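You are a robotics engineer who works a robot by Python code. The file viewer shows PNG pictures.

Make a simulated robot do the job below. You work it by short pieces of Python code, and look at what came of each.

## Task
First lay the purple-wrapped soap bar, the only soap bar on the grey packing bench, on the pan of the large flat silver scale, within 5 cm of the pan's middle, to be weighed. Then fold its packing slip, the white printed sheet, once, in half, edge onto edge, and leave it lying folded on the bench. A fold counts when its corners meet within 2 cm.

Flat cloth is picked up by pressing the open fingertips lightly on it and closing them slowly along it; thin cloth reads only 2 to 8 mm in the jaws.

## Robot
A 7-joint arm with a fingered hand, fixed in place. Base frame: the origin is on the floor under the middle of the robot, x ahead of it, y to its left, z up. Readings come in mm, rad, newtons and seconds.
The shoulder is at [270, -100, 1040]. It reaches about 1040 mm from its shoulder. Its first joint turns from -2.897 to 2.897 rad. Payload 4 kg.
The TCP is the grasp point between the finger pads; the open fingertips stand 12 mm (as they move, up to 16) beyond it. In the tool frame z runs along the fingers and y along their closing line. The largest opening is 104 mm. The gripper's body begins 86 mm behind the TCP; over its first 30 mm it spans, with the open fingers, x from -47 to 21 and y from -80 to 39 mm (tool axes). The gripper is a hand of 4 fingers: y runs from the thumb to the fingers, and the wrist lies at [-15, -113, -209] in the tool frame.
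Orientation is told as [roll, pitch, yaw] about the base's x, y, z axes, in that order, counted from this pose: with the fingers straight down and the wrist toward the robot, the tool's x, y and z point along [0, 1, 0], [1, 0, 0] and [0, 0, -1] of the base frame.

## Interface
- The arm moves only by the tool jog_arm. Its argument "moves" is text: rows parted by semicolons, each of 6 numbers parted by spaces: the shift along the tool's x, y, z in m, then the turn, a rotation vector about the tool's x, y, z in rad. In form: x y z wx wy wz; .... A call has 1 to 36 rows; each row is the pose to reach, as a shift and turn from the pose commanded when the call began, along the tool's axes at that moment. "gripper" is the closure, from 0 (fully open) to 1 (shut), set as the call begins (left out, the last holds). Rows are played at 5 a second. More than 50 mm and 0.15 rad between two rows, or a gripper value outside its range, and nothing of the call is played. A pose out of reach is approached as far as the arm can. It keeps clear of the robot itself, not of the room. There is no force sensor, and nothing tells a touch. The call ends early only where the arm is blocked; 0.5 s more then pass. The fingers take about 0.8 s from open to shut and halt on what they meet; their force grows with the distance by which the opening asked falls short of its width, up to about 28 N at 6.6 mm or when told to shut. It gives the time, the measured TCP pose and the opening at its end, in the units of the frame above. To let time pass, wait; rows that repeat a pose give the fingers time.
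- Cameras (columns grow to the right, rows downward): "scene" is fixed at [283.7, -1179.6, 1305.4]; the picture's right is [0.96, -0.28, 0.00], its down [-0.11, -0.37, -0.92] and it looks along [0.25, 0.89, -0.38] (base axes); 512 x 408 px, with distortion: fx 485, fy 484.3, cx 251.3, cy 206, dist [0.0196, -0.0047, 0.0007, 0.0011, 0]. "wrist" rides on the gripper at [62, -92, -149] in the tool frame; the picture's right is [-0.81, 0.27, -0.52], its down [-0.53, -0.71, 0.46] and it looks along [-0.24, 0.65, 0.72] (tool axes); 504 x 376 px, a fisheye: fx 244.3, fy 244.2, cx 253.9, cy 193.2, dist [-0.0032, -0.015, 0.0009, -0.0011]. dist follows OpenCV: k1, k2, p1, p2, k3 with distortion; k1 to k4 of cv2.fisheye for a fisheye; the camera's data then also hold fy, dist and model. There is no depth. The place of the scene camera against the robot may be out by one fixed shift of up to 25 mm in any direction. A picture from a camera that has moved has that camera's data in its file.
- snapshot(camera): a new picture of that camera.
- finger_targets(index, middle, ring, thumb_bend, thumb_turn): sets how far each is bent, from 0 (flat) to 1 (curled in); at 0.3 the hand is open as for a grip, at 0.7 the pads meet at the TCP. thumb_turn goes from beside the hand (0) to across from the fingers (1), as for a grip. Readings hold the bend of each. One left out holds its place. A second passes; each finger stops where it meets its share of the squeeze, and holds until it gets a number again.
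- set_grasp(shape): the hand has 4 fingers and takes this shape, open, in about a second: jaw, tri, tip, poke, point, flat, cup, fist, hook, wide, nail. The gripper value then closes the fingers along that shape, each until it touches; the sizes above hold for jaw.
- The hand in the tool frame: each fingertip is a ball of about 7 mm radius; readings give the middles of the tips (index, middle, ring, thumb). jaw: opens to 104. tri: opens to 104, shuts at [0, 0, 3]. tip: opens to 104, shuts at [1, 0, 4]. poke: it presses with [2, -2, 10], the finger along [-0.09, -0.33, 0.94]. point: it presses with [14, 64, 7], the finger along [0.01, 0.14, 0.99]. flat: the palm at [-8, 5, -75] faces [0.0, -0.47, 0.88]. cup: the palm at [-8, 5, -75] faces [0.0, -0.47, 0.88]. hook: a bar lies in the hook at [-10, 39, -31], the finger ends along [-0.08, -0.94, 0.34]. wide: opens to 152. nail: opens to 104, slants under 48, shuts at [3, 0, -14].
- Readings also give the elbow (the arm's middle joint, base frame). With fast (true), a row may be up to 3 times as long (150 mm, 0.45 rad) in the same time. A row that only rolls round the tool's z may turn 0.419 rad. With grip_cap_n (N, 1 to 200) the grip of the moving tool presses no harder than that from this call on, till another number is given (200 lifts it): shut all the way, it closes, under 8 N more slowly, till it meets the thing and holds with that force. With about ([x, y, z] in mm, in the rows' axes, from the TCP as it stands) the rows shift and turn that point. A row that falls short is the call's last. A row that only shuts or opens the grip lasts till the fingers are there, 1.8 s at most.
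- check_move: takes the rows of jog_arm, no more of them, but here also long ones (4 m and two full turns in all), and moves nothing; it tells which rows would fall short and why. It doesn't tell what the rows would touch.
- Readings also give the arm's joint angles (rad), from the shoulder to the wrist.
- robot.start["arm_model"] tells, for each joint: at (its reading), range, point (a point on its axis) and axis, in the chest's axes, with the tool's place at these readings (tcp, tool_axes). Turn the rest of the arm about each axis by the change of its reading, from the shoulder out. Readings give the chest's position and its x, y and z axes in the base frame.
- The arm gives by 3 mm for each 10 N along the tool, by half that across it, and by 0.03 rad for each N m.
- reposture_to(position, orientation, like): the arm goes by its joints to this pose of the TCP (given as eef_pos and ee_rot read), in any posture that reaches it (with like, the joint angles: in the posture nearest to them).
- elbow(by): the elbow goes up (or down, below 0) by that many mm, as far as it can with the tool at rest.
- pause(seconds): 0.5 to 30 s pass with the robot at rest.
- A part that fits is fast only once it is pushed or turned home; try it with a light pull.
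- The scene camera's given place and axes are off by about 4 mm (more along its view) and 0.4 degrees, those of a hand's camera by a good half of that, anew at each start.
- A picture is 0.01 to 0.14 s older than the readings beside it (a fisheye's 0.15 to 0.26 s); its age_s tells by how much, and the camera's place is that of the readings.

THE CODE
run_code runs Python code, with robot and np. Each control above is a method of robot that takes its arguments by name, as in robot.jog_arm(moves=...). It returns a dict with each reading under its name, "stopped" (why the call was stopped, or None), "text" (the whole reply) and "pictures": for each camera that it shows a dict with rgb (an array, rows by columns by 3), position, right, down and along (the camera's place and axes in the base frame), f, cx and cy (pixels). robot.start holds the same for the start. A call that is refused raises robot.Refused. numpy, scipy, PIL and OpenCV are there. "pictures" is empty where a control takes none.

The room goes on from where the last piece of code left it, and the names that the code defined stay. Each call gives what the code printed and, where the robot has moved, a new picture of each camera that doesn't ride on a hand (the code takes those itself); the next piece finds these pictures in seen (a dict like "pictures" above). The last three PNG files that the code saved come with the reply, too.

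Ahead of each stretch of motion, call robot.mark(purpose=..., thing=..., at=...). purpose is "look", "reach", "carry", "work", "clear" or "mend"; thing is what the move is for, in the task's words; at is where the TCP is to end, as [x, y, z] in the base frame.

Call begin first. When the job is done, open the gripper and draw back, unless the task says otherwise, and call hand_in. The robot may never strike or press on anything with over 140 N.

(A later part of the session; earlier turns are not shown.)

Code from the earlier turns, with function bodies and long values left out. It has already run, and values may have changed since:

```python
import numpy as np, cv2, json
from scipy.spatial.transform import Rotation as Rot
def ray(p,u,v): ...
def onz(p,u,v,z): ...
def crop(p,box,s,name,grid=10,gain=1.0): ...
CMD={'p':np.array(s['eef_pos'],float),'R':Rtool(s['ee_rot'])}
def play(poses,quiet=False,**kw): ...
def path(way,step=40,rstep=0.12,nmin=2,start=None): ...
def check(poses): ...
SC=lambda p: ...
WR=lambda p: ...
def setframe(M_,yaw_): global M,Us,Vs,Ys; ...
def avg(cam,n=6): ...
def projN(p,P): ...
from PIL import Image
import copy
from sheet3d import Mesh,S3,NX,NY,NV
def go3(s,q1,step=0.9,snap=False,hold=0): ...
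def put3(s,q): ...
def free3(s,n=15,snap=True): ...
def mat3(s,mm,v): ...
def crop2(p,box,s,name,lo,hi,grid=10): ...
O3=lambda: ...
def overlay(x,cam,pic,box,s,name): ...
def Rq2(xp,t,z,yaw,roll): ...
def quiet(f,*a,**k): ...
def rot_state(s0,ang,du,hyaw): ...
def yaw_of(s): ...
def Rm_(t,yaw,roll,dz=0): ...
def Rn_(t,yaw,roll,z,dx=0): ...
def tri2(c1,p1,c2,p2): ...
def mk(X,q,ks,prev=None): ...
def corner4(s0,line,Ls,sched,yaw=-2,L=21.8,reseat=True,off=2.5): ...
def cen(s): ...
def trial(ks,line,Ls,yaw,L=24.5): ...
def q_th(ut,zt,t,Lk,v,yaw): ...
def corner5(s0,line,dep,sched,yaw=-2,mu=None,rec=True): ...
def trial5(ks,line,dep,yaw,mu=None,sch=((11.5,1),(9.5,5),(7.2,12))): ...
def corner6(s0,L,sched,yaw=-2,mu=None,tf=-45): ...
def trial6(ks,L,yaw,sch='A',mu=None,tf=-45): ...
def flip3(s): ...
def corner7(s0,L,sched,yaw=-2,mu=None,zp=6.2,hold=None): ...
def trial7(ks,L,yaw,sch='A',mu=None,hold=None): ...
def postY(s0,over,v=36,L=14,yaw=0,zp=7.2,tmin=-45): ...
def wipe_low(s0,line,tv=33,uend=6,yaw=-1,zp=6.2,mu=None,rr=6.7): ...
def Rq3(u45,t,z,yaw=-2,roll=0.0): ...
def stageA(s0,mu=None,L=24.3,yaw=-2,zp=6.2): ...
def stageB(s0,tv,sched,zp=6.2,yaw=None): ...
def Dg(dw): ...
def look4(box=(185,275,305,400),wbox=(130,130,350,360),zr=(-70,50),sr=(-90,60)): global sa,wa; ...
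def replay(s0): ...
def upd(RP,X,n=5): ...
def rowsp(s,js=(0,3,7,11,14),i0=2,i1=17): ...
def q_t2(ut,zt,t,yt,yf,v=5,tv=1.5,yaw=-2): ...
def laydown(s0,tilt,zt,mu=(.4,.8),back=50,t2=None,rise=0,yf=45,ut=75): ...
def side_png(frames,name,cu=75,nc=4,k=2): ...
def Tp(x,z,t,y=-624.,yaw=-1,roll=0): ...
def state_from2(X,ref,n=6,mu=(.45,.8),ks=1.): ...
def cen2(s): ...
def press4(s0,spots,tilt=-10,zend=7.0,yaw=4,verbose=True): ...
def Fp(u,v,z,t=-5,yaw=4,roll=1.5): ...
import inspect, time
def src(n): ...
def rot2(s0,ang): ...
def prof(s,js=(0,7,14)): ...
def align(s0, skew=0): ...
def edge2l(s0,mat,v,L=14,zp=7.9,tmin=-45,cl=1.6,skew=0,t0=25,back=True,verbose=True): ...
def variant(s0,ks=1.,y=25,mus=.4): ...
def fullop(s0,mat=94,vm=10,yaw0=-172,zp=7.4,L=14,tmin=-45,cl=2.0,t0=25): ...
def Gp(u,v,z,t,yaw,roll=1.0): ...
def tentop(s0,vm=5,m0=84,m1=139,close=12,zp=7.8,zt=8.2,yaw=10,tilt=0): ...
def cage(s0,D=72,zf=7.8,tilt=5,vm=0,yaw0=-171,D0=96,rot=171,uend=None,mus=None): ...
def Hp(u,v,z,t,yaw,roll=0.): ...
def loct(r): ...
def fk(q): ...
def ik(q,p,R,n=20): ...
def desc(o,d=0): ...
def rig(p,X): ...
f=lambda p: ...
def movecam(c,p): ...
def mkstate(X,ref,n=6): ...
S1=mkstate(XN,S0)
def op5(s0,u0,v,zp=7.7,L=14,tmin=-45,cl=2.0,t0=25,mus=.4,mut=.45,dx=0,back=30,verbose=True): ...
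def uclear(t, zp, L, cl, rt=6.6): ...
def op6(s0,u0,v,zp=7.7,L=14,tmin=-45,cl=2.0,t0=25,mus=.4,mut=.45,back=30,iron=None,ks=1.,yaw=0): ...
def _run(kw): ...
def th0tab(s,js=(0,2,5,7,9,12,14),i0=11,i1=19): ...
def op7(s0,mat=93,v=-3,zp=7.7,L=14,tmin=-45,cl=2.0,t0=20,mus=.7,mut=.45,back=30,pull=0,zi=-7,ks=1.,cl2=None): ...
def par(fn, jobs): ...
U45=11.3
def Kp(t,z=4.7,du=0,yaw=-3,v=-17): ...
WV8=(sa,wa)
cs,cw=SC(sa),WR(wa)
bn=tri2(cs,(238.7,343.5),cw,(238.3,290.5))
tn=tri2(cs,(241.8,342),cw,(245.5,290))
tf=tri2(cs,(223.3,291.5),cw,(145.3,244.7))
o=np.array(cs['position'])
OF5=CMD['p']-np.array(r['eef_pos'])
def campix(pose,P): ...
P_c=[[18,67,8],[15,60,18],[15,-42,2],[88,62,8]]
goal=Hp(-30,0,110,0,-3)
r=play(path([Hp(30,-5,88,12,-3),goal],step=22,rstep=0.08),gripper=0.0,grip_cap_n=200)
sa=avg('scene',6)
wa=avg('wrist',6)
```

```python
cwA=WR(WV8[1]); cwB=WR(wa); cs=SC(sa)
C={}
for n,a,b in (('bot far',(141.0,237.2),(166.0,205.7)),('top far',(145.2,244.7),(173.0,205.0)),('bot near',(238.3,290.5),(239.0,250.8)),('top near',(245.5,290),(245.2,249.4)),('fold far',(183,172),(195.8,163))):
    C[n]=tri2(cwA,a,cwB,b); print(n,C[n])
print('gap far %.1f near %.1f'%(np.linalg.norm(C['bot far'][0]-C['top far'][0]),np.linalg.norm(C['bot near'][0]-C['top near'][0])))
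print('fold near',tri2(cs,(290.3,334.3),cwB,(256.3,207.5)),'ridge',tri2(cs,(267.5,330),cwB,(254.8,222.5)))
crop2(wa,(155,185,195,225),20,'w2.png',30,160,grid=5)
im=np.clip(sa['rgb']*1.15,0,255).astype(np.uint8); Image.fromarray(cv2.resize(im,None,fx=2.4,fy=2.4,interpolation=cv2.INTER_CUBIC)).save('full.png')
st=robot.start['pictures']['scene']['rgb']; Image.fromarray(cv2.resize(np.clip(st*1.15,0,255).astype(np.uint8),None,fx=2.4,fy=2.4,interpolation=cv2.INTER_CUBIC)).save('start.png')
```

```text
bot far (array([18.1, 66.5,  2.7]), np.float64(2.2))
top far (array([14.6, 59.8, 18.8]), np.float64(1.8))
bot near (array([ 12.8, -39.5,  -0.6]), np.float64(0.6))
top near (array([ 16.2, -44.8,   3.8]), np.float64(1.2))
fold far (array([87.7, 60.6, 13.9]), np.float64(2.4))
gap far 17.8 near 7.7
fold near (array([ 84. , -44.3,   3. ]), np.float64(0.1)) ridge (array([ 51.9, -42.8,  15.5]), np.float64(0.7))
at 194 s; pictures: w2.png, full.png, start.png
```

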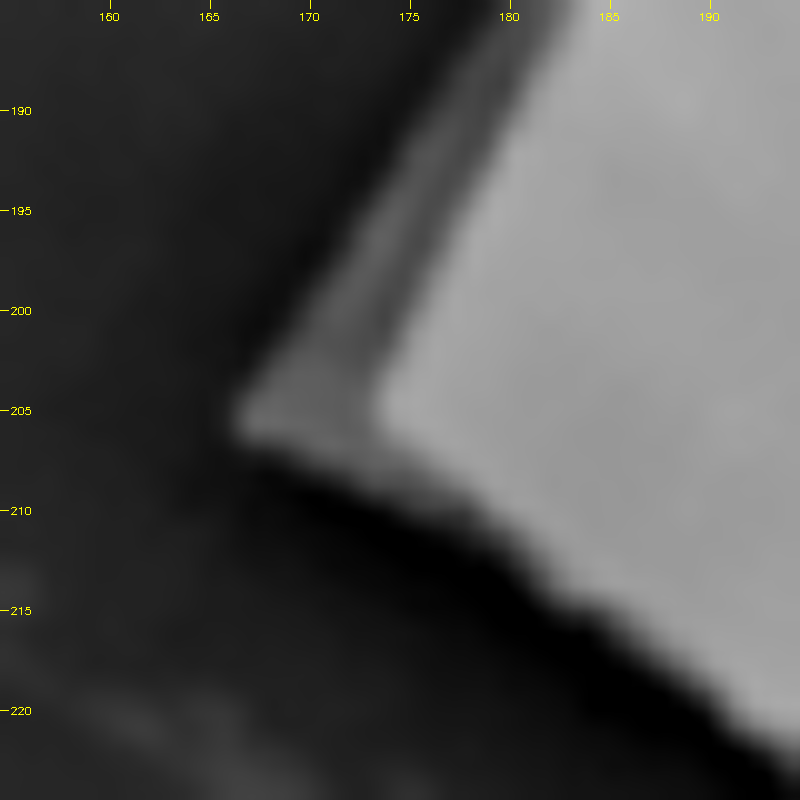

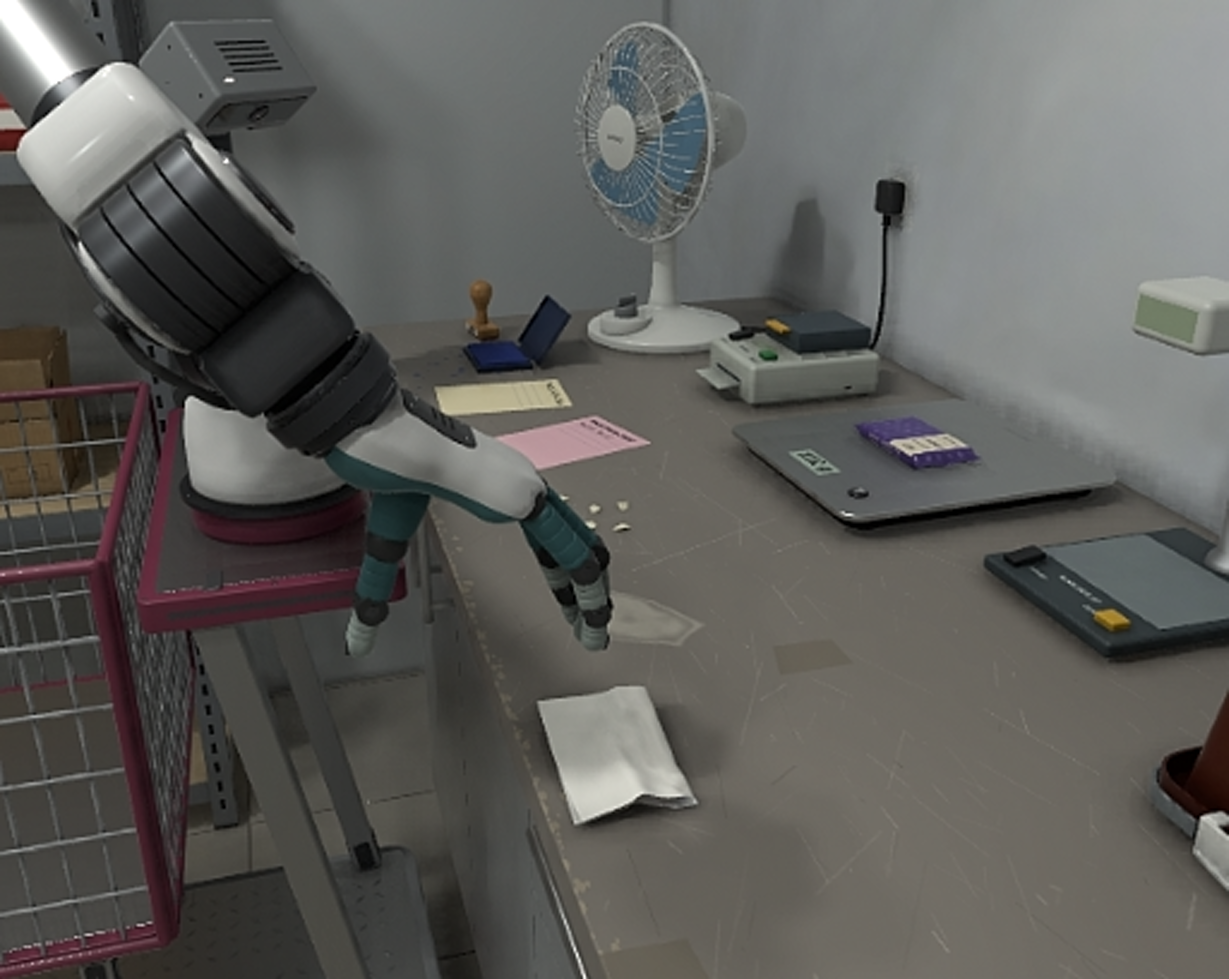

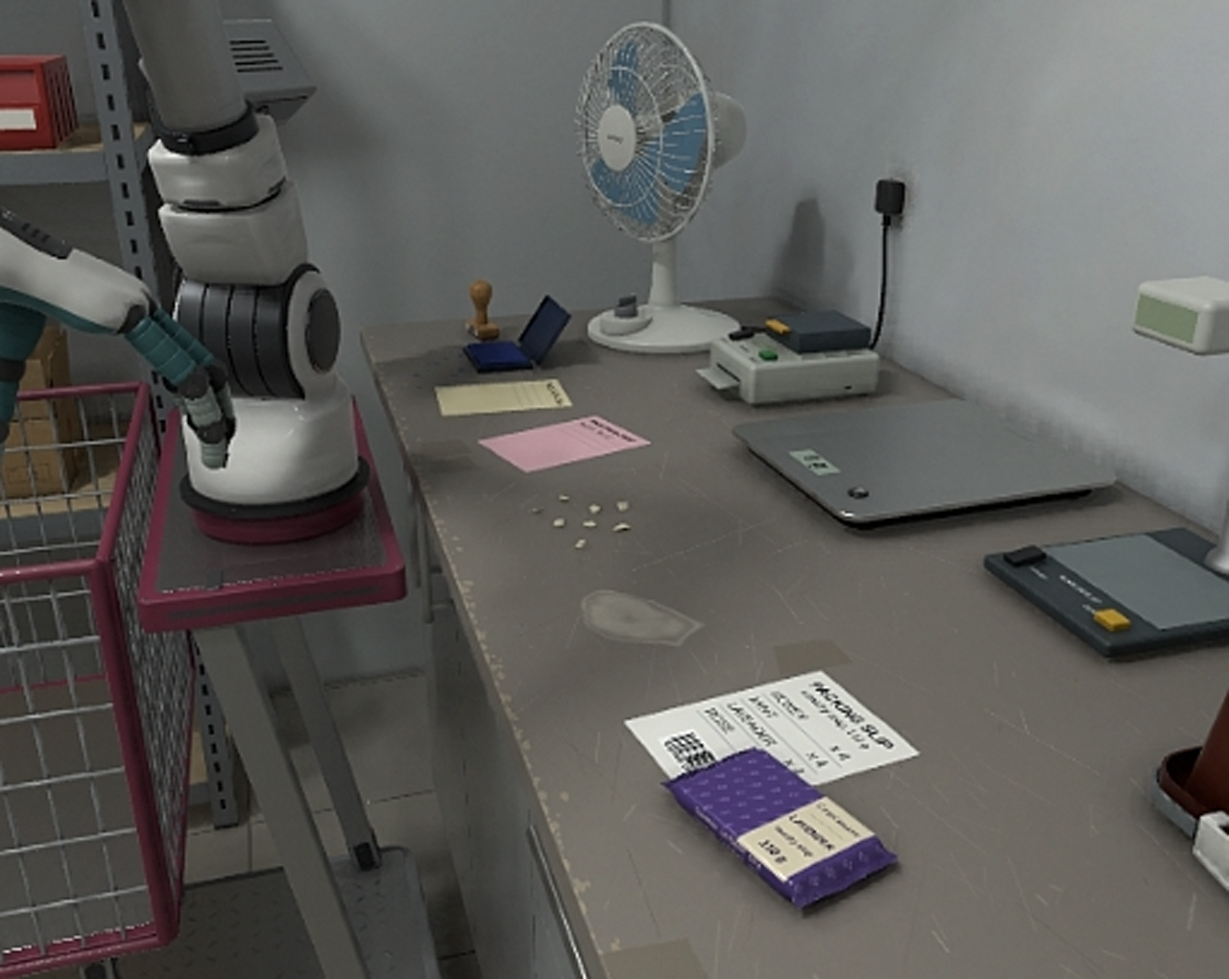

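```python
WV9=(sa,wa)
Bm=op7(S1,mat=94.5,t0=27,v=-17,zp=7.0,ks=.25,back=48); print(Bm.txt)
X0=Bm.x.copy(); G0=X0.reshape(NY,NX,3); tgt=np.array([C['bot far'][0],C['top far'][0],C['bot near'][0],C['top near'][0]]); src_=X0[[0,20,294,314]]
a=src_[:,:2]-src_[:,:2].mean(0); b=tgt[:,:2]-tgt[:,:2].mean(0); an=np.arctan2((a[:,0]*b[:,1]-a[:,1]*b[:,0]).sum(),(a*b).sum()); Rz=Rot.from_euler('z',an).as_matrix()
X0=(X0-[*src_[:,:2].mean(0),0])@Rz.T+[*tgt[:,:2].mean(0),0]
outl=[(cs,'+y',((248,339),(256,336.3),(262,333.7),(267.5,330.3),(272,331),(278,332),(284,331),(288,332),(290,334.3),(286,335.7),(281,336.5),(274,335),(268,333.5)),1),
 (cs,'-y',((230,290.6),(238,289.6),(246,288.8),(252,287.6),(256.5,285.5),(262,285.3),(267.5,285.5)),1),
 (cs,'far',((226,300),(230,313),(234,325)),0.7),
 (cwA,'-y',((179,178),(170,192),(160,207),(150,223),(179.5,184),(174,192),(167,200.5),(159,216),(152,231)),0.6),(cwA,'far',((165,254.5),(190,265.5),(215,276.5)),0.6),
 (cwB,'-y',((190,169.5),(183,179),(174,193),(192,173),(185,181),(179,193)),0.6),(cwB,'+y',((255.8,214),(254.8,223),(250.5,234),(247.5,242)),0.6),(cwB,'near',((177,210.5),(215,238),(228,245)),0.5),(cwB,'far',((185,215),(200,227),(212,234.5)),0.5)]
corn=[(cs,294,(238.7,343.5),1),(cs,314,(241.8,342),.7),(cs,20,(223.2,291.4),1),(cwA,0,(141,237.2),.7),(cwA,20,(145.2,244.7),.7),(cwA,294,(238.3,290.5),.7),(cwA,314,(245.5,290),.7),(cwB,0,(165.6,206.2),.7),(cwB,20,(172.7,205.2),.7),(cwB,294,(239,250.8),.7),(cwB,314,(245.2,249.4),.7)]
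sil=[(cs,(1,-0.4),((271,292),(275,302),(279,312),(283,321),(287,329)),0.8),(cwA,(0.55,-0.85),((195,179.5),(210,190),(225,201),(242,213.5)),0.6),(cwB,(0.6,-0.8),((205,170),(220,182),(235,193.5),(248,202.5)),0.6)]
XP=fit4(X0,outl,corn,[],sil,we=2.5,wb=1.4,thref=Bm.th)
print(XP[[0,20,294,314]].round(1), np.linalg.norm(XP[0]-XP[20]).round(1))
overlay(XP,cs,sa,np.array((215,275,300,355)),11,'c2.png'); overlay(XP,cwB,wa,np.array((155,150,270,260)),8,'w2.png')
S2=mkstate(XP,Bm); S2.ue=0; prof(S2); th0tab(S2); S2.snap(); side_png(S2.frames,'m.png',cu=50,nc=1,k=3)
```

```text
u0 41 [107, 113, 118] end [[2, 6, -5], [-6, 5, -6]] gaps [ 8.1 10.3] h 13
rms px 0.61 strain rms 0.003 max 0.016
[[ 17.9  66.4   3.5]
 [ 15.1  60.   18.3]
 [ 12.8 -39.1   0.4]
 [ 16.4 -43.7   5. ]] 16.3
dev [1.5 1.3 5.1]
state gap -y 15.1 +y 8.6 [[2.0, 5.0, -14.0], [-4.0, 5.0, -6.0]] h 18
 j 0 top slopes(81..148) [9, 12, -25, 0, 7, 9, 10, 1, 9]  bottom(74..0) [-49, -4, 5, 0, -15, -6, -7, -2, -2, 28]
 j 7 top slopes(81..148) [-22, 2, 1, 5, 17, -8, -4, -2, -1]  bottom(74..0) [-26, 7, 17, 15, 10, -4, -9, -1, 2, 0]
 j14 top slopes(81..148) [13, 13, 21, 14, 2, -5, -25, -6, -14]  bottom(74..0) [0, 11, 26, 26, 18, 0, -33, -18, -7, -1]
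   m    81   89   96  104  111  118  126  133  141
 j 0   -12    3  -29   29   15    5    2   -4    8
 j 2   -32    4   -8   18   18    5    2   -1    3
 j 5   -63   15    5   12   19   -6    1   -1   -3
 j 7   -79   32    5    8   11  -27    1   -1   -2
 j 9   -72   32    4    3  -15  -43    0   -2   -3
 j12   -78   22   -1   -9   -6  -35   -7    0   -6
 j14   -76    4    0    3  -16  -32  -28    5  -11
at 194 s; pictures: c2.png, w2.png, m.png
```

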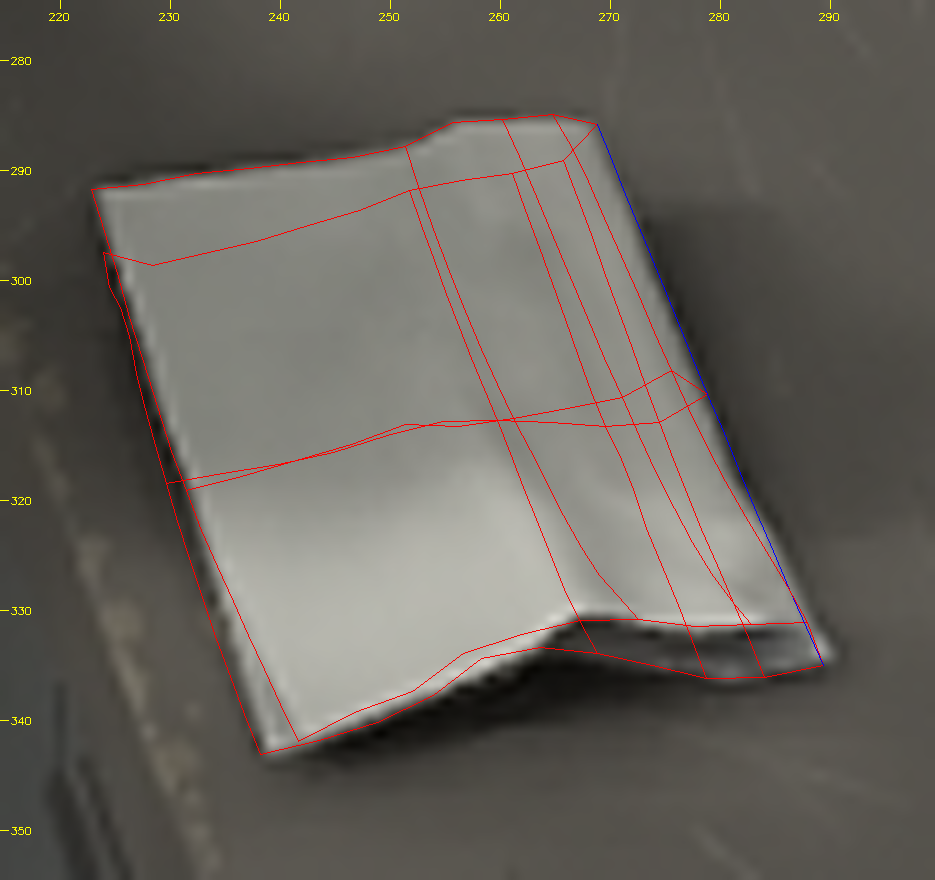

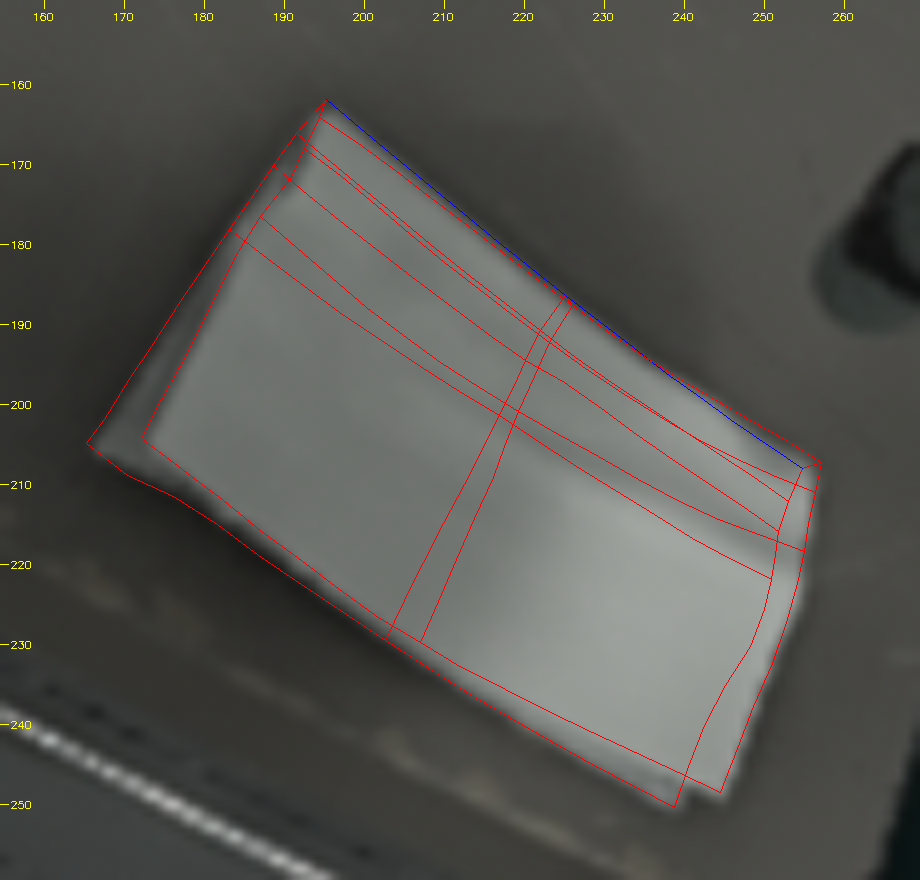

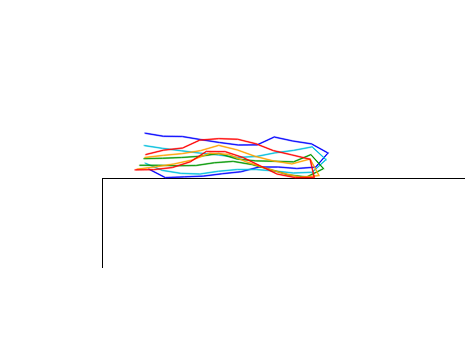

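```python
from scipy.ndimage import map_coordinates
def edgeline(img,p0,p1,n=14,w=2.2):
    g=img.astype(float).mean(2); p0=np.array(p0,float); p1=np.array(p1,float); d=(p1-p0)/np.linalg.norm(p1-p0); nn=np.array([-d[1],d[0]]); P=[]
    t=np.linspace(-w,w,45)
    for a in np.linspace(0,1,n):
        c=p0+(p1-p0)*a; pts=c+t[:,None]*nn; v_=map_coordinates(g,[pts[:,1],pts[:,0]],order=3,mode='nearest'); gr=np.abs(np.gradient(v_)); k=gr>0.5*gr.max(); P.append(c+nn*(t[k]*gr[k]).sum()/gr[k].sum())
    P=np.array(P); m=P.mean(0); u_=np.linalg.svd(P-m)[2]; return m,u_[0],np.abs((P-m)@u_[1]).max()
def inter(a,b): t=np.linalg.solve(np.c_[a[1],-b[1]],b[0]-a[0]); return a[0]+t[0]*a[1]
A=WV8[1]['rgb']; B=avg('wrist',12)['rgb']
tA=inter(edgeline(A,(147.6,238),(155,223),w=1.8),edgeline(A,(149,247.5),(164,254.8)))
bA=inter(edgeline(A,(142.2,234.8),(147,227),w=1.8),edgeline(A,(142.3,238.4),(144.3,239.5),n=5,w=1.8))
tB=inter(edgeline(B,(174.3,201.5),(179,192),w=1.8),edgeline(B,(175,206.8),(186,215.3),w=1.6))
bB=inter(edgeline(B,(167,203.5),(172,196),w=1.8),edgeline(B,(168,207),(173,209.4),n=6,w=1.8))
print(tA.round(1),bA.round(1),tB.round(1),bB.round(1))
def gap(tA,bA,tB,bB): a=tri2(cwA,tA,cwB,tB)[0]; b=tri2(cwA,bA,cwB,bB)[0]; return a,b,np.linalg.norm(a-b)
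print(gap(tA,bA,tB,bB))
rng=np.random.default_rng(0); gs=np.array([gap(*[p+rng.normal(0,.35,2) for p in (tA,bA,tB,bB)])[2] for _ in range(400)]); print(gs.mean().round(1),gs.std().round(1),(gs>20).mean())
```

```text
[144.8 244.9] [141.3 237.3] [172.6 205.2] [165.9 205.6]
(array([14.3, 60. , 18.6]), array([18.2, 66.4,  2.5]), np.float64(17.758941409892653))
17.7 1.3 0.035
at 194 s; pictures: none, as the robot has not moved
```

```python
def op8(s0,mat,vm,t0=20,tmin=-45,cl=2.5,zp=7.2,L=13.5,ks=.4,mus=.7,bend=True,yaw=0):
    s=copy.deepcopy(s0); s.frames=[]; s.ks=ks; s.mus=mus; s.ue=0; out=[]
    p=mat3(s,mat,vm); u0,v=p[:2]
    put3(s,[u0,v,40,t0,L,L,0,0]); go3(s,[u0,v,22,t0,L,L,0,0],step=2); go3(s,[u0,v,zp,t0,L,L,0,0],step=0.8,hold=2,snap=True); out.append('pin %.0f %.0f'%(u0,v))
    if bend:
        d=2*L*np.cos(np.radians(tmin))-6.6-cl; xp=d+6.3*np.radians(22-tmin); Q=lambda t:[xp+6.3*np.radians(t-22),v,zp,t,L,L,0,yaw]
        go3(s,Q(t0),step=1.2,hold=2,snap=True); out.append(str([round(float(np.interp(0,s.grid()[j,20:11:-1,0],np.arange(20,11,-1)*7.4))) for j in (0,7,14)]))
        for t in np.linspace(t0,tmin,7)[1:]: go3(s,Q(t))
        s.settle(3); s.snap()
        for t in np.linspace(tmin,t0,7)[1:]: go3(s,Q(t),step=1.4)
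        q=s.q.copy(); q[0]+=52; go3(s,q,step=1.3,snap=True)
    q=s.q.copy(); q[2]=35; go3(s,q,step=1.5); s.ue=-1000; free3(s,20)
    G=s.grid(); d=G[[0,14],0]-G[[0,14],-1]; out.append('%s gaps %s h %.0f'%(d.round().astype(int).tolist(),np.linalg.norm(d,axis=1).round(1),s.x[:,2].max())); s.txt=' '.join(out); return s
jobs=[dict(mat=92,vm=-30,bend=False,t0=27),dict(mat=96,vm=-32,bend=False,t0=10),dict(mat=92,vm=-30),dict(mat=92,vm=-30,t0=27),dict(mat=96,vm=-30),dict(mat=96,vm=-30,t0=27),dict(mat=89,vm=-30),dict(mat=94,vm=-30,tmin=-35),dict(mat=94,vm=-38,t0=22),dict(mat=94,vm=-24,t0=22),dict(mat=94,vm=-32,t0=22,cl=5),dict(mat=94,vm=-32,t0=22,mus=.4)]
t0=time.time()
for j,o in zip(jobs,par(lambda kw:op8(S2,**kw).txt,jobs)): print(j,o)
print(time.time()-t0)
```

```text
{'mat': 92, 'vm': -30, 'bend': False, 't0': 27} pin 72 39 [[2, 5, -8], [-4, 4, -5]] gaps [9.8 7.1] h 14
{'mat': 96, 'vm': -32, 'bend': False, 't0': 10} pin 68 41 [[2, 5, -11], [-4, 4, -4]] gaps [12.   7.1] h 17
{'mat': 92, 'vm': -30} pin 72 39 [110, 110, 112] [[1, 3, -8], [-3, 4, -8]] gaps [8.2 9.5] h 20
{'mat': 92, 'vm': -30, 't0': 27} pin 72 39 [111, 111, 113] [[2, 3, -8], [-3, 4, -8]] gaps [8.4 9.3] h 19
{'mat': 96, 'vm': -30} pin 68 39 [113, 114, 116] [[2, 3, -8], [-2, 3, -9]] gaps [9.  9.8] h 21
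{'mat': 96, 'vm': -30, 't0': 27} pin 68 39 [114, 115, 117] [[1, 2, -9], [-2, 3, -9]] gaps [ 8.9 10.1] h 21
{'mat': 89, 'vm': -30} pin 75 39 [106, 110, 114] [[1, 3, -7], [-3, 3, -9]] gaps [7.6 9.9] h 20
{'mat': 94, 'vm': -30, 'tmin': -35} pin 70 39 [113, 115, 116] [[1, 2, -8], [-2, 3, -9]] gaps [8.3 9.4] h 20
{'mat': 94, 'vm': -38, 't0': 22} pin 70 47 [111, 113, 115] [[1, 2, -8], [-2, 4, -9]] gaps [8.2 9.8] h 20
{'mat': 94, 'vm': -24, 't0': 22} pin 70 33 [112, 112, 114] [[2, 3, -8], [-3, 3, -8]] gaps [8.8 9.3] h 20
{'mat': 94, 'vm': -32, 't0': 22, 'cl': 5} pin 70 41 [109, 110, 113] [[1, 3, -7], [-4, 4, -8]] gaps [7.9 9.5] h 18
{'mat': 94, 'vm': -32, 't0': 22, 'mus': 0.4} pin 70 41 [111, 113, 115] [[-1, 1, -9], [-1, 2, -8]] gaps [9.2 8.9] h 23
52.72311305999756
at 194 s; pictures: none, as the robot has not moved
```

```python
jobs=[dict(mat=m,vm=v,bend=False,t0=t,ks=k,zp=z) for m,v,t,k,z in [(86,-30,27,.4,7.2),(89,-30,27,.4,7.2),(95,-30,27,.4,7.2),(98,-30,27,.4,7.2),(89,-38,27,.4,7.2),(92,-38,27,.4,7.2),(92,-22,27,.4,7.2),(92,-30,33,.4,7.2),(92,-30,20,.4,7.2),(92,-30,27,1.5,7.2),(92,-30,27,.15,7.2),(92,-30,27,.4,6.5),(92,-30,27,.4,8.2),(89,-36,33,.4,7.0),(86,-36,20,.4,7.0),(83,-36,27,.4,7.0),(92,-36,38,.4,7.2),(96,-36,38,.4,7.2)]]
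t0=time.time()
for j,o in zip(jobs,par(lambda kw:op8(S2,**kw).txt,jobs)): print(list(j.values()),o)
print(time.time()-t0)
```

```text
[86, -30, False, 27, 0.4, 7.2] pin 78 39 [[2, 5, -9], [-3, 4, -4]] gaps [10.6  6.8] h 14
[89, -30, False, 27, 0.4, 7.2] pin 75 39 [[2, 5, -9], [-4, 4, -5]] gaps [9.9 7.1] h 14
[95, -30, False, 27, 0.4, 7.2] pin 69 39 [[2, 5, -9], [-4, 4, -5]] gaps [10.   7.1] h 15
[98, -30, False, 27, 0.4, 7.2] pin 66 39 [[2, 5, -9], [-4, 4, -4]] gaps [10.5  7. ] h 15
[89, -38, False, 27, 0.4, 7.2] pin 75 47 [[2, 5, -8], [-4, 4, -5]] gaps [9.7 7.1] h 14
[92, -38, False, 27, 0.4, 7.2] pin 72 47 [[2, 5, -8], [-4, 4, -5]] gaps [9.7 7.1] h 14
[92, -22, False, 27, 0.4, 7.2] pin 72 31 [[2, 5, -9], [-4, 4, -5]] gaps [10.2  7.2] h 15
[92, -30, False, 33, 0.4, 7.2] pin 72 39 [[2, 5, -9], [-4, 4, -5]] gaps [9.9 7.1] h 14
[92, -30, False, 20, 0.4, 7.2] pin 72 39 [[2, 5, -9], [-4, 4, -5]] gaps [10.2  7.1] h 15
[92, -30, False, 27, 1.5, 7.2] pin 72 39 [[1, 4, -6], [-4, 4, -6]] gaps [7.  7.9] h 15
[92, -30, False, 27, 0.15, 7.2] pin 72 39 [[2, 5, -10], [-3, 4, -6]] gaps [11.7  7.6] h 17
[92, -30, False, 27, 0.4, 6.5] pin 72 39 [[2, 5, -9], [-4, 4, -5]] gaps [9.8 7.2] h 14
[92, -30, False, 27, 0.4, 8.2] pin 72 39 [[2, 5, -9], [-4, 4, -5]] gaps [10.2  7.1] h 15
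[89, -36, False, 33, 0.4, 7.0] pin 75 45 [[2, 5, -9], [-4, 4, -5]] gaps [10.2  7. ] h 14
[86, -36, False, 20, 0.4, 7.0] pin 78 45 [[2, 5, -9], [-4, 4, -5]] gaps [10.3  7.1] h 14
[83, -36, False, 27, 0.4, 7.0] pin 81 45 [[2, 5, -9], [-3, 4, -4]] gaps [10.8  6.8] h 15
[92, -36, False, 38, 0.4, 7.2] pin 72 45 [[2, 5, -9], [-4, 4, -5]] gaps [10.4  6.8] h 14
[96, -36, False, 38, 0.4, 7.2] pin 68 45 [[2, 5, -9], [-4, 4, -5]] gaps [10.3  6.9] h 14
20.468989372253418
at 194 s; pictures: none, as the robot has not moved
```

```python
OF5=np.array([1.2,-1.5,0.0])
robot.mark(purpose='work',thing='packing slip',at=(Gp(72,42,5,27,2,0.3)[0]-OF5).round().tolist())
ps=path([Gp(50,26,72,15,0,0.2),Gp(70,41,38,26,2,0.3),Gp(72,42,20,27,2,0.3)],step=16,rstep=0.07)
ps=ps+[Gp(72,42,z,27,2,0.3) for z in (14.5,9.5,6,4.7,4.7)]
print(len(ps)); check(ps)
r=play(ps,gripper=0.88,grip_cap_n=3)
print(loct(r),r['fingertips'],(np.array(r['eef_pos'])-CMD['p']+OF5).round(1))
sa=avg('scene',5); wa=avg('wrist',4); crop(sa,(205,265,305,360),10,'c2.png',grid=10,gain=1.2); crop2(wa,(150,170,350,360),5,'w2.png',10,200)
```

```text
15
every row is in reach
fingertips at the last pose, as now bent (base frame): [[511.0, -578.0, 876.0], [513.0, -595.0, 875.0], [516.0, -612.0, 878.0], [407.0, -588.0, 931.0]]
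{'t': 197.1, 'eef_pos': [461.7, -586.5, 905.4], 'ee_rot': [0.004, 0.471, 0.035], 'width': 12.5, 'bend': [0.66, 0.66, 0.65, 0.66, 1.0], 'stopped': None}
 tips [[471.1, -580.1, 896.6], [472.0, -596.9, 896.4], [475.3, -613.2, 899.5], [447.5, -586.4, 909.4]] 
 q [1.686, 0.595, 0.621, 1.862, -0.251, 0.726, -1.009] cmd [ 462.4 -587.5  904.2]
[[72.1, 50.1, 6.6], [73.0, 33.2, 6.4], [76.3, 16.9, 9.5], [48.5, 43.8, 19.4]] [[6.1, 12.6, 3.5], [-10.8, 12.9, 3.5], [-27.2, 14.0, -0.6], [0.6, -14.5, 2.9]] [ 0.5 -0.5  1.2]
at 197 s; pictures: scene, c2.png, w2.png
```

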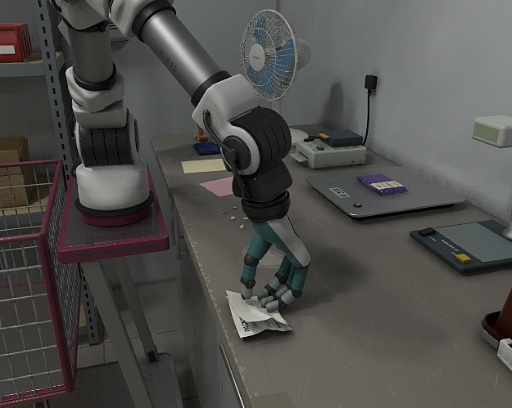

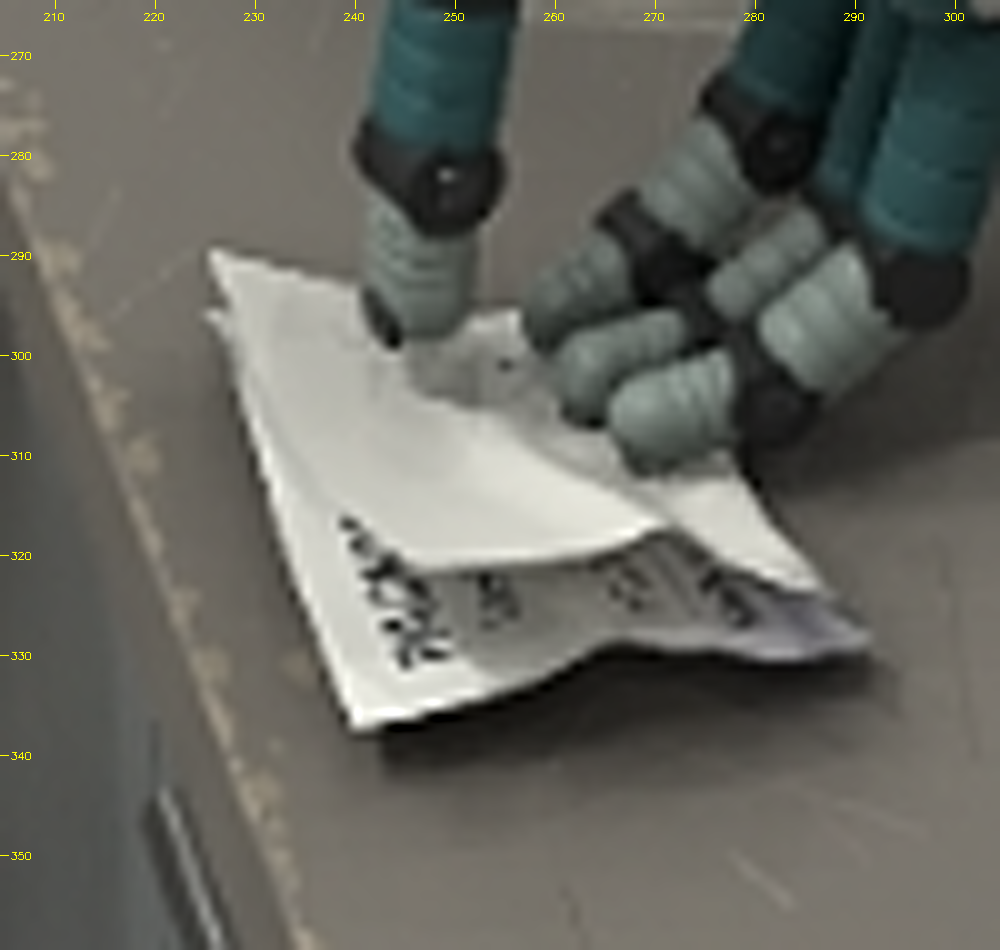

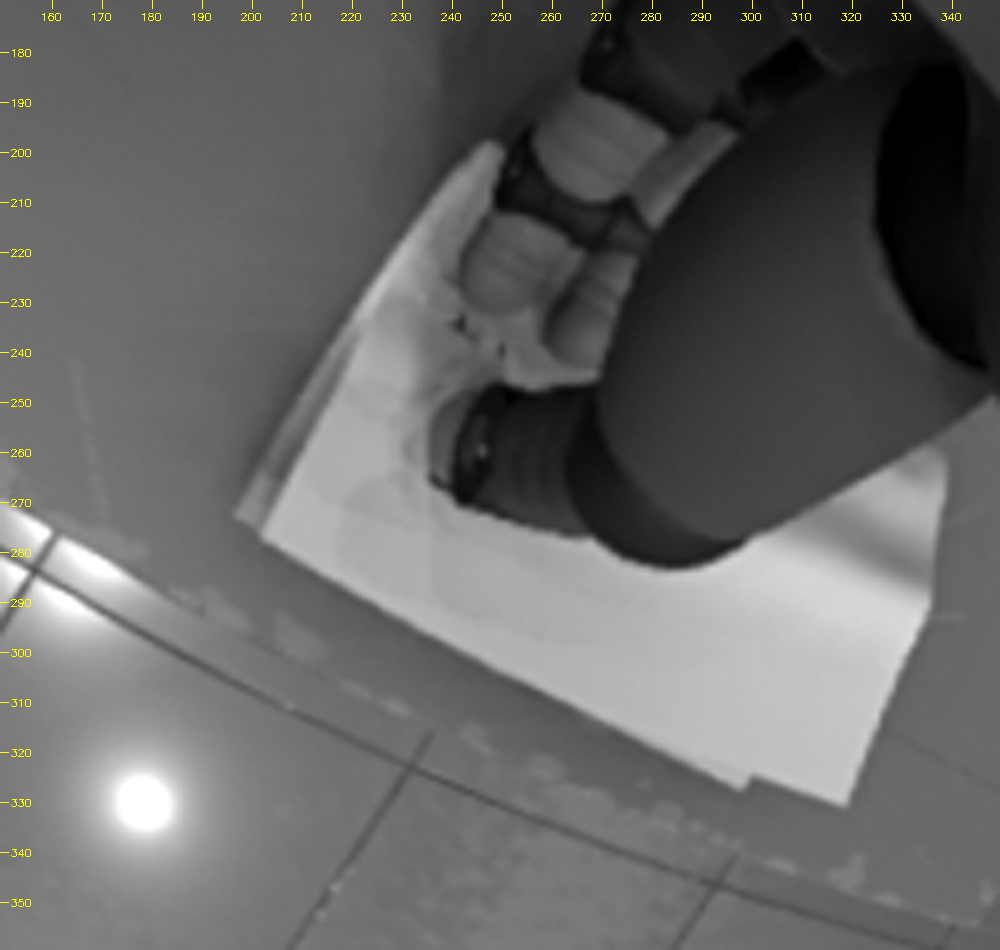

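```python
WV10=(sa,wa)
robot.mark(purpose='clear',thing='packing slip',at=(Gp(66,10,60,15,0)[0]-OF5).round().tolist())
r=play(path([Gp(72,42,24,27,2,0.3),Gp(70,32,48,22,1,0.3),Gp(66,10,60,15,0,0.3)],step=12))
print(loct(r))
sa=avg('scene',6); wa=avg('wrist',4); crop(sa,(205,265,305,355),10,'c2.png',grid=10,gain=1.2); crop2(wa,(130,150,330,330),5,'w2.png',10,200)
```

```text
{'t': 198.9, 'eef_pos': [452.2, -618.3, 960.1], 'ee_rot': [0.003, 0.265, 0.005], 'width': 12.1, 'bend': [0.66, 0.65, 0.65, 0.66, 1.0], 'stopped': None}
 tips [[463.4, -612.1, 953.4], [463.8, -629.0, 953.3], [466.0, -645.4, 956.9], [437.4, -617.8, 961.1]] 
 q [1.92, 0.602, 0.806, 1.78, -0.084, 0.787, -1.185] cmd [ 454.7 -619.1  957.3]
[[64.4, 18.0, 63.4], [64.8, 1.1, 63.3], [67.0, -15.3, 66.9], [38.4, 12.4, 71.1]]
at 199 s; pictures: scene, c2.png, w2.png
```

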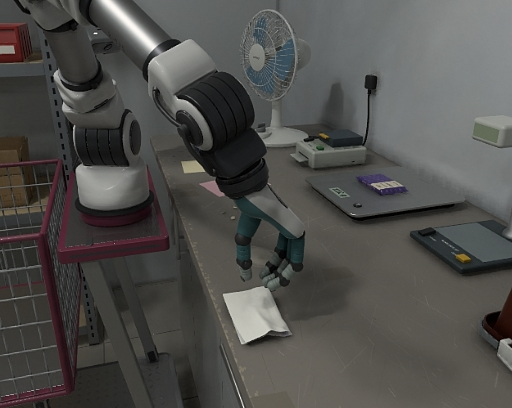

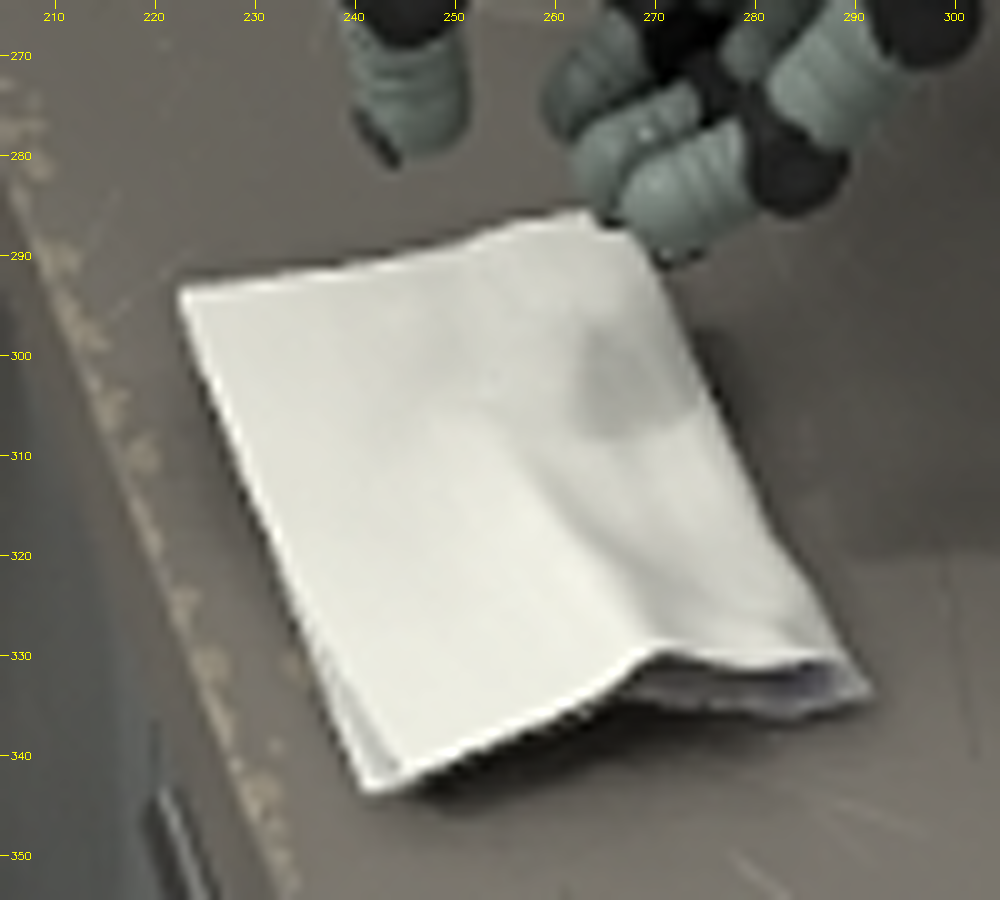

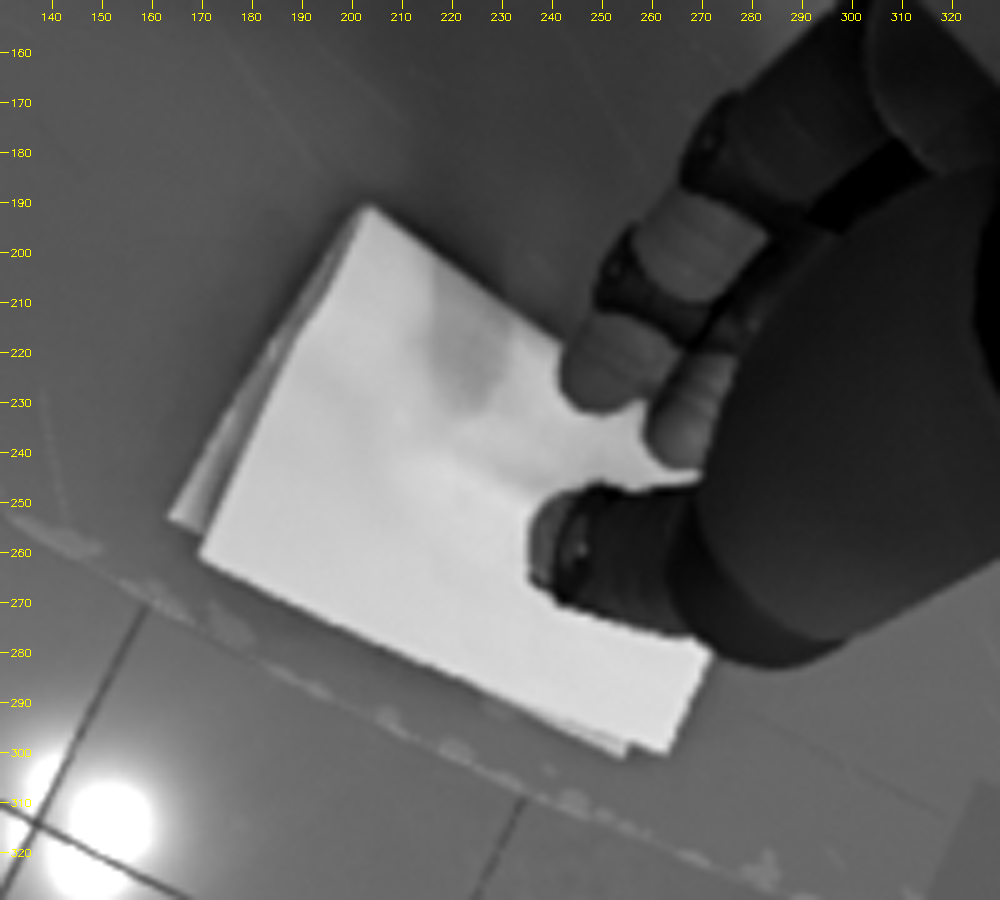

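```python
WV11=(sa,wa); cs,cw=SC(sa),WR(wa); print('cam',(np.array(cw['position'])-O3()).round())
bn=tri2(cs,(240.7,344.2),cw,(254.7,301.5)); tn=tri2(cs,(245,342.7),cw,(263.2,300.6)); tf=tri2(cs,(222.3,293.1),cw,(169,260.7))
print('bottom near',bn,'top near',tn,'gap %.1f'%np.linalg.norm(bn[0]-tn[0])); print('top far',tf)
for z in (0.5,3,6,9): 
    b=onz(cw,162.8,253.3,890+z)-O3(); print('bottom far',b.round(1),'gap %.1f'%np.linalg.norm(b-tf[0]),projN(cs,(b+O3())[None]).round(1))
sa=avg('scene',10); crop(sa,(215,282,250,317),26,'c2.png',grid=5,gain=1.1)
```

```text
cam [  5.  73. 236.]
bottom near (array([ 16. , -44.4,   2.2]), np.float64(2.3)) top near (array([ 20.3, -50.1,   8. ]), np.float64(2.2)) gap 9.2
top far (array([13.4, 54. , 19.9]), np.float64(0.7))
bottom far [17.7 60.8  0.5] gap 21.0 [[224.7 301.2]]
bottom far [17.6 60.9  3. ] gap 18.7 [[224.5 299.8]]
bottom far [17.4 61.   6. ] gap 16.1 [[224.4 298.1]]
bottom far [17.2 61.2  9. ] gap 13.6 [[224.2 296.3]]
at 199 s; pictures: c2.png
```

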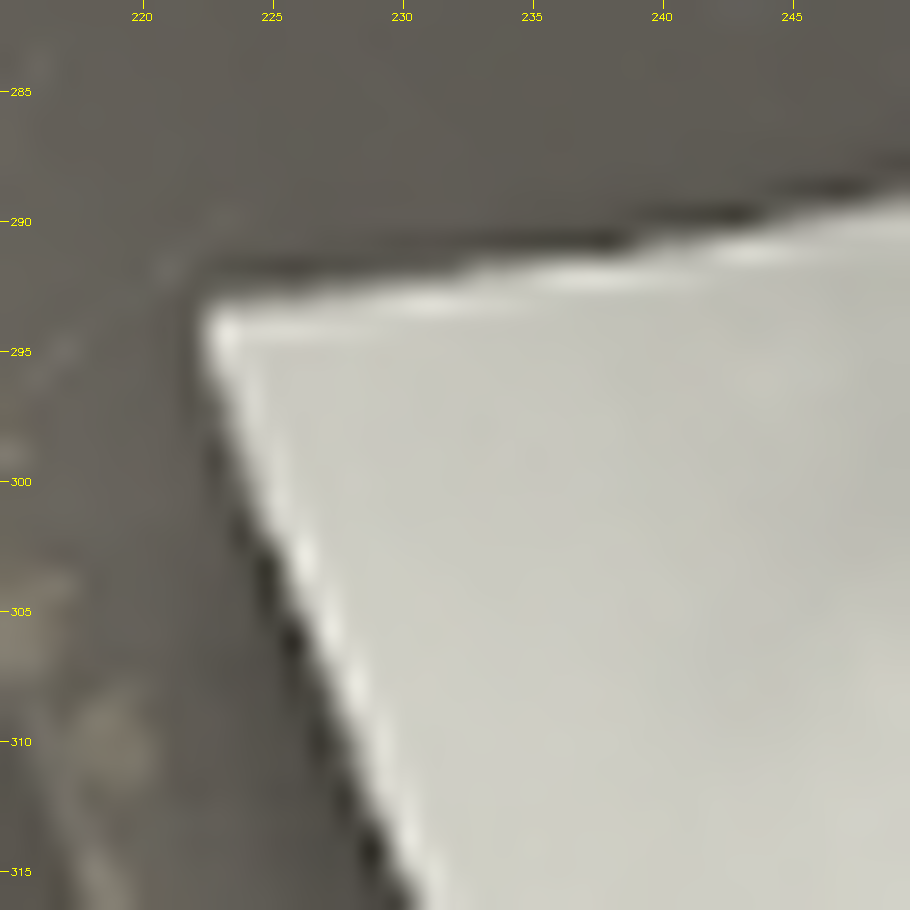

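```python
def Kf(t,z=4.3,du=0,yaw=0,v=36): return Gp(U45+6.6*np.radians(t+45)+du,v,z,t,yaw,0.3)
robot.mark(purpose='mend',thing='packing slip',at=(Kf(12)[0]-OF5).round().tolist())
ps=path([Gp(69,31,38,19,0,0.3),Gp(70,36,20,20,0,0.3)],step=14,rstep=0.07)+[Gp(70,36,z,20,0,0.3) for z in (14,9,5.8,4.4)]
ps+=path([Kf(20,4.3,25),Kf(18,4.2,4),Kf(12,4.1)],step=8,rstep=0.06,start=ps[-1]); print(len(ps)); check(ps+[Kf(-10),Kf(-38)])
r=play(ps)
print(loct(r),r['fingertips'],(np.array(r['eef_pos'])-CMD['p']+OF5).round(1))
sa=avg('scene',5); wa=avg('wrist',4); crop(sa,(175,270,275,370),9,'c2.png',grid=10,gain=1.15); crop2(wa,(150,160,370,370),4,'w2.png',10,200)
```

```text
19
every row is in reach
fingertips at the last pose, as now bent (base frame): [[411.0, -586.0, 895.0], [411.0, -603.0, 895.0], [410.0, -619.0, 899.0], [389.0, -592.0, 880.0]]
{'t': 203.1, 'eef_pos': [403.7, -592.4, 903.0], 'ee_rot': [0.008, 0.206, 0.004], 'width': 12.0, 'bend': [0.65, 0.65, 0.65, 0.66, 1.0], 'stopped': None}
 tips [[415.3, -586.2, 897.0], [416.1, -603.6, 895.6], [417.6, -619.5, 900.5], [388.9, -591.8, 903.1]] 
 q [2.073, 0.653, 0.84, 1.944, -0.061, 0.637, -1.325] cmd [ 406.2 -593.1  900.8]
[[16.3, 43.9, 7.0], [17.1, 26.5, 5.6], [18.6, 10.6, 10.5], [-10.1, 38.3, 13.1]] [[6.1, 12.6, 3.5], [-11.3, 13.6, 4.6], [-27.2, 14.0, -0.6], [0.6, -14.5, 2.9]] [-1.3 -0.8  2.2]
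at 203 s; pictures: scene, c2.png, w2.png
```

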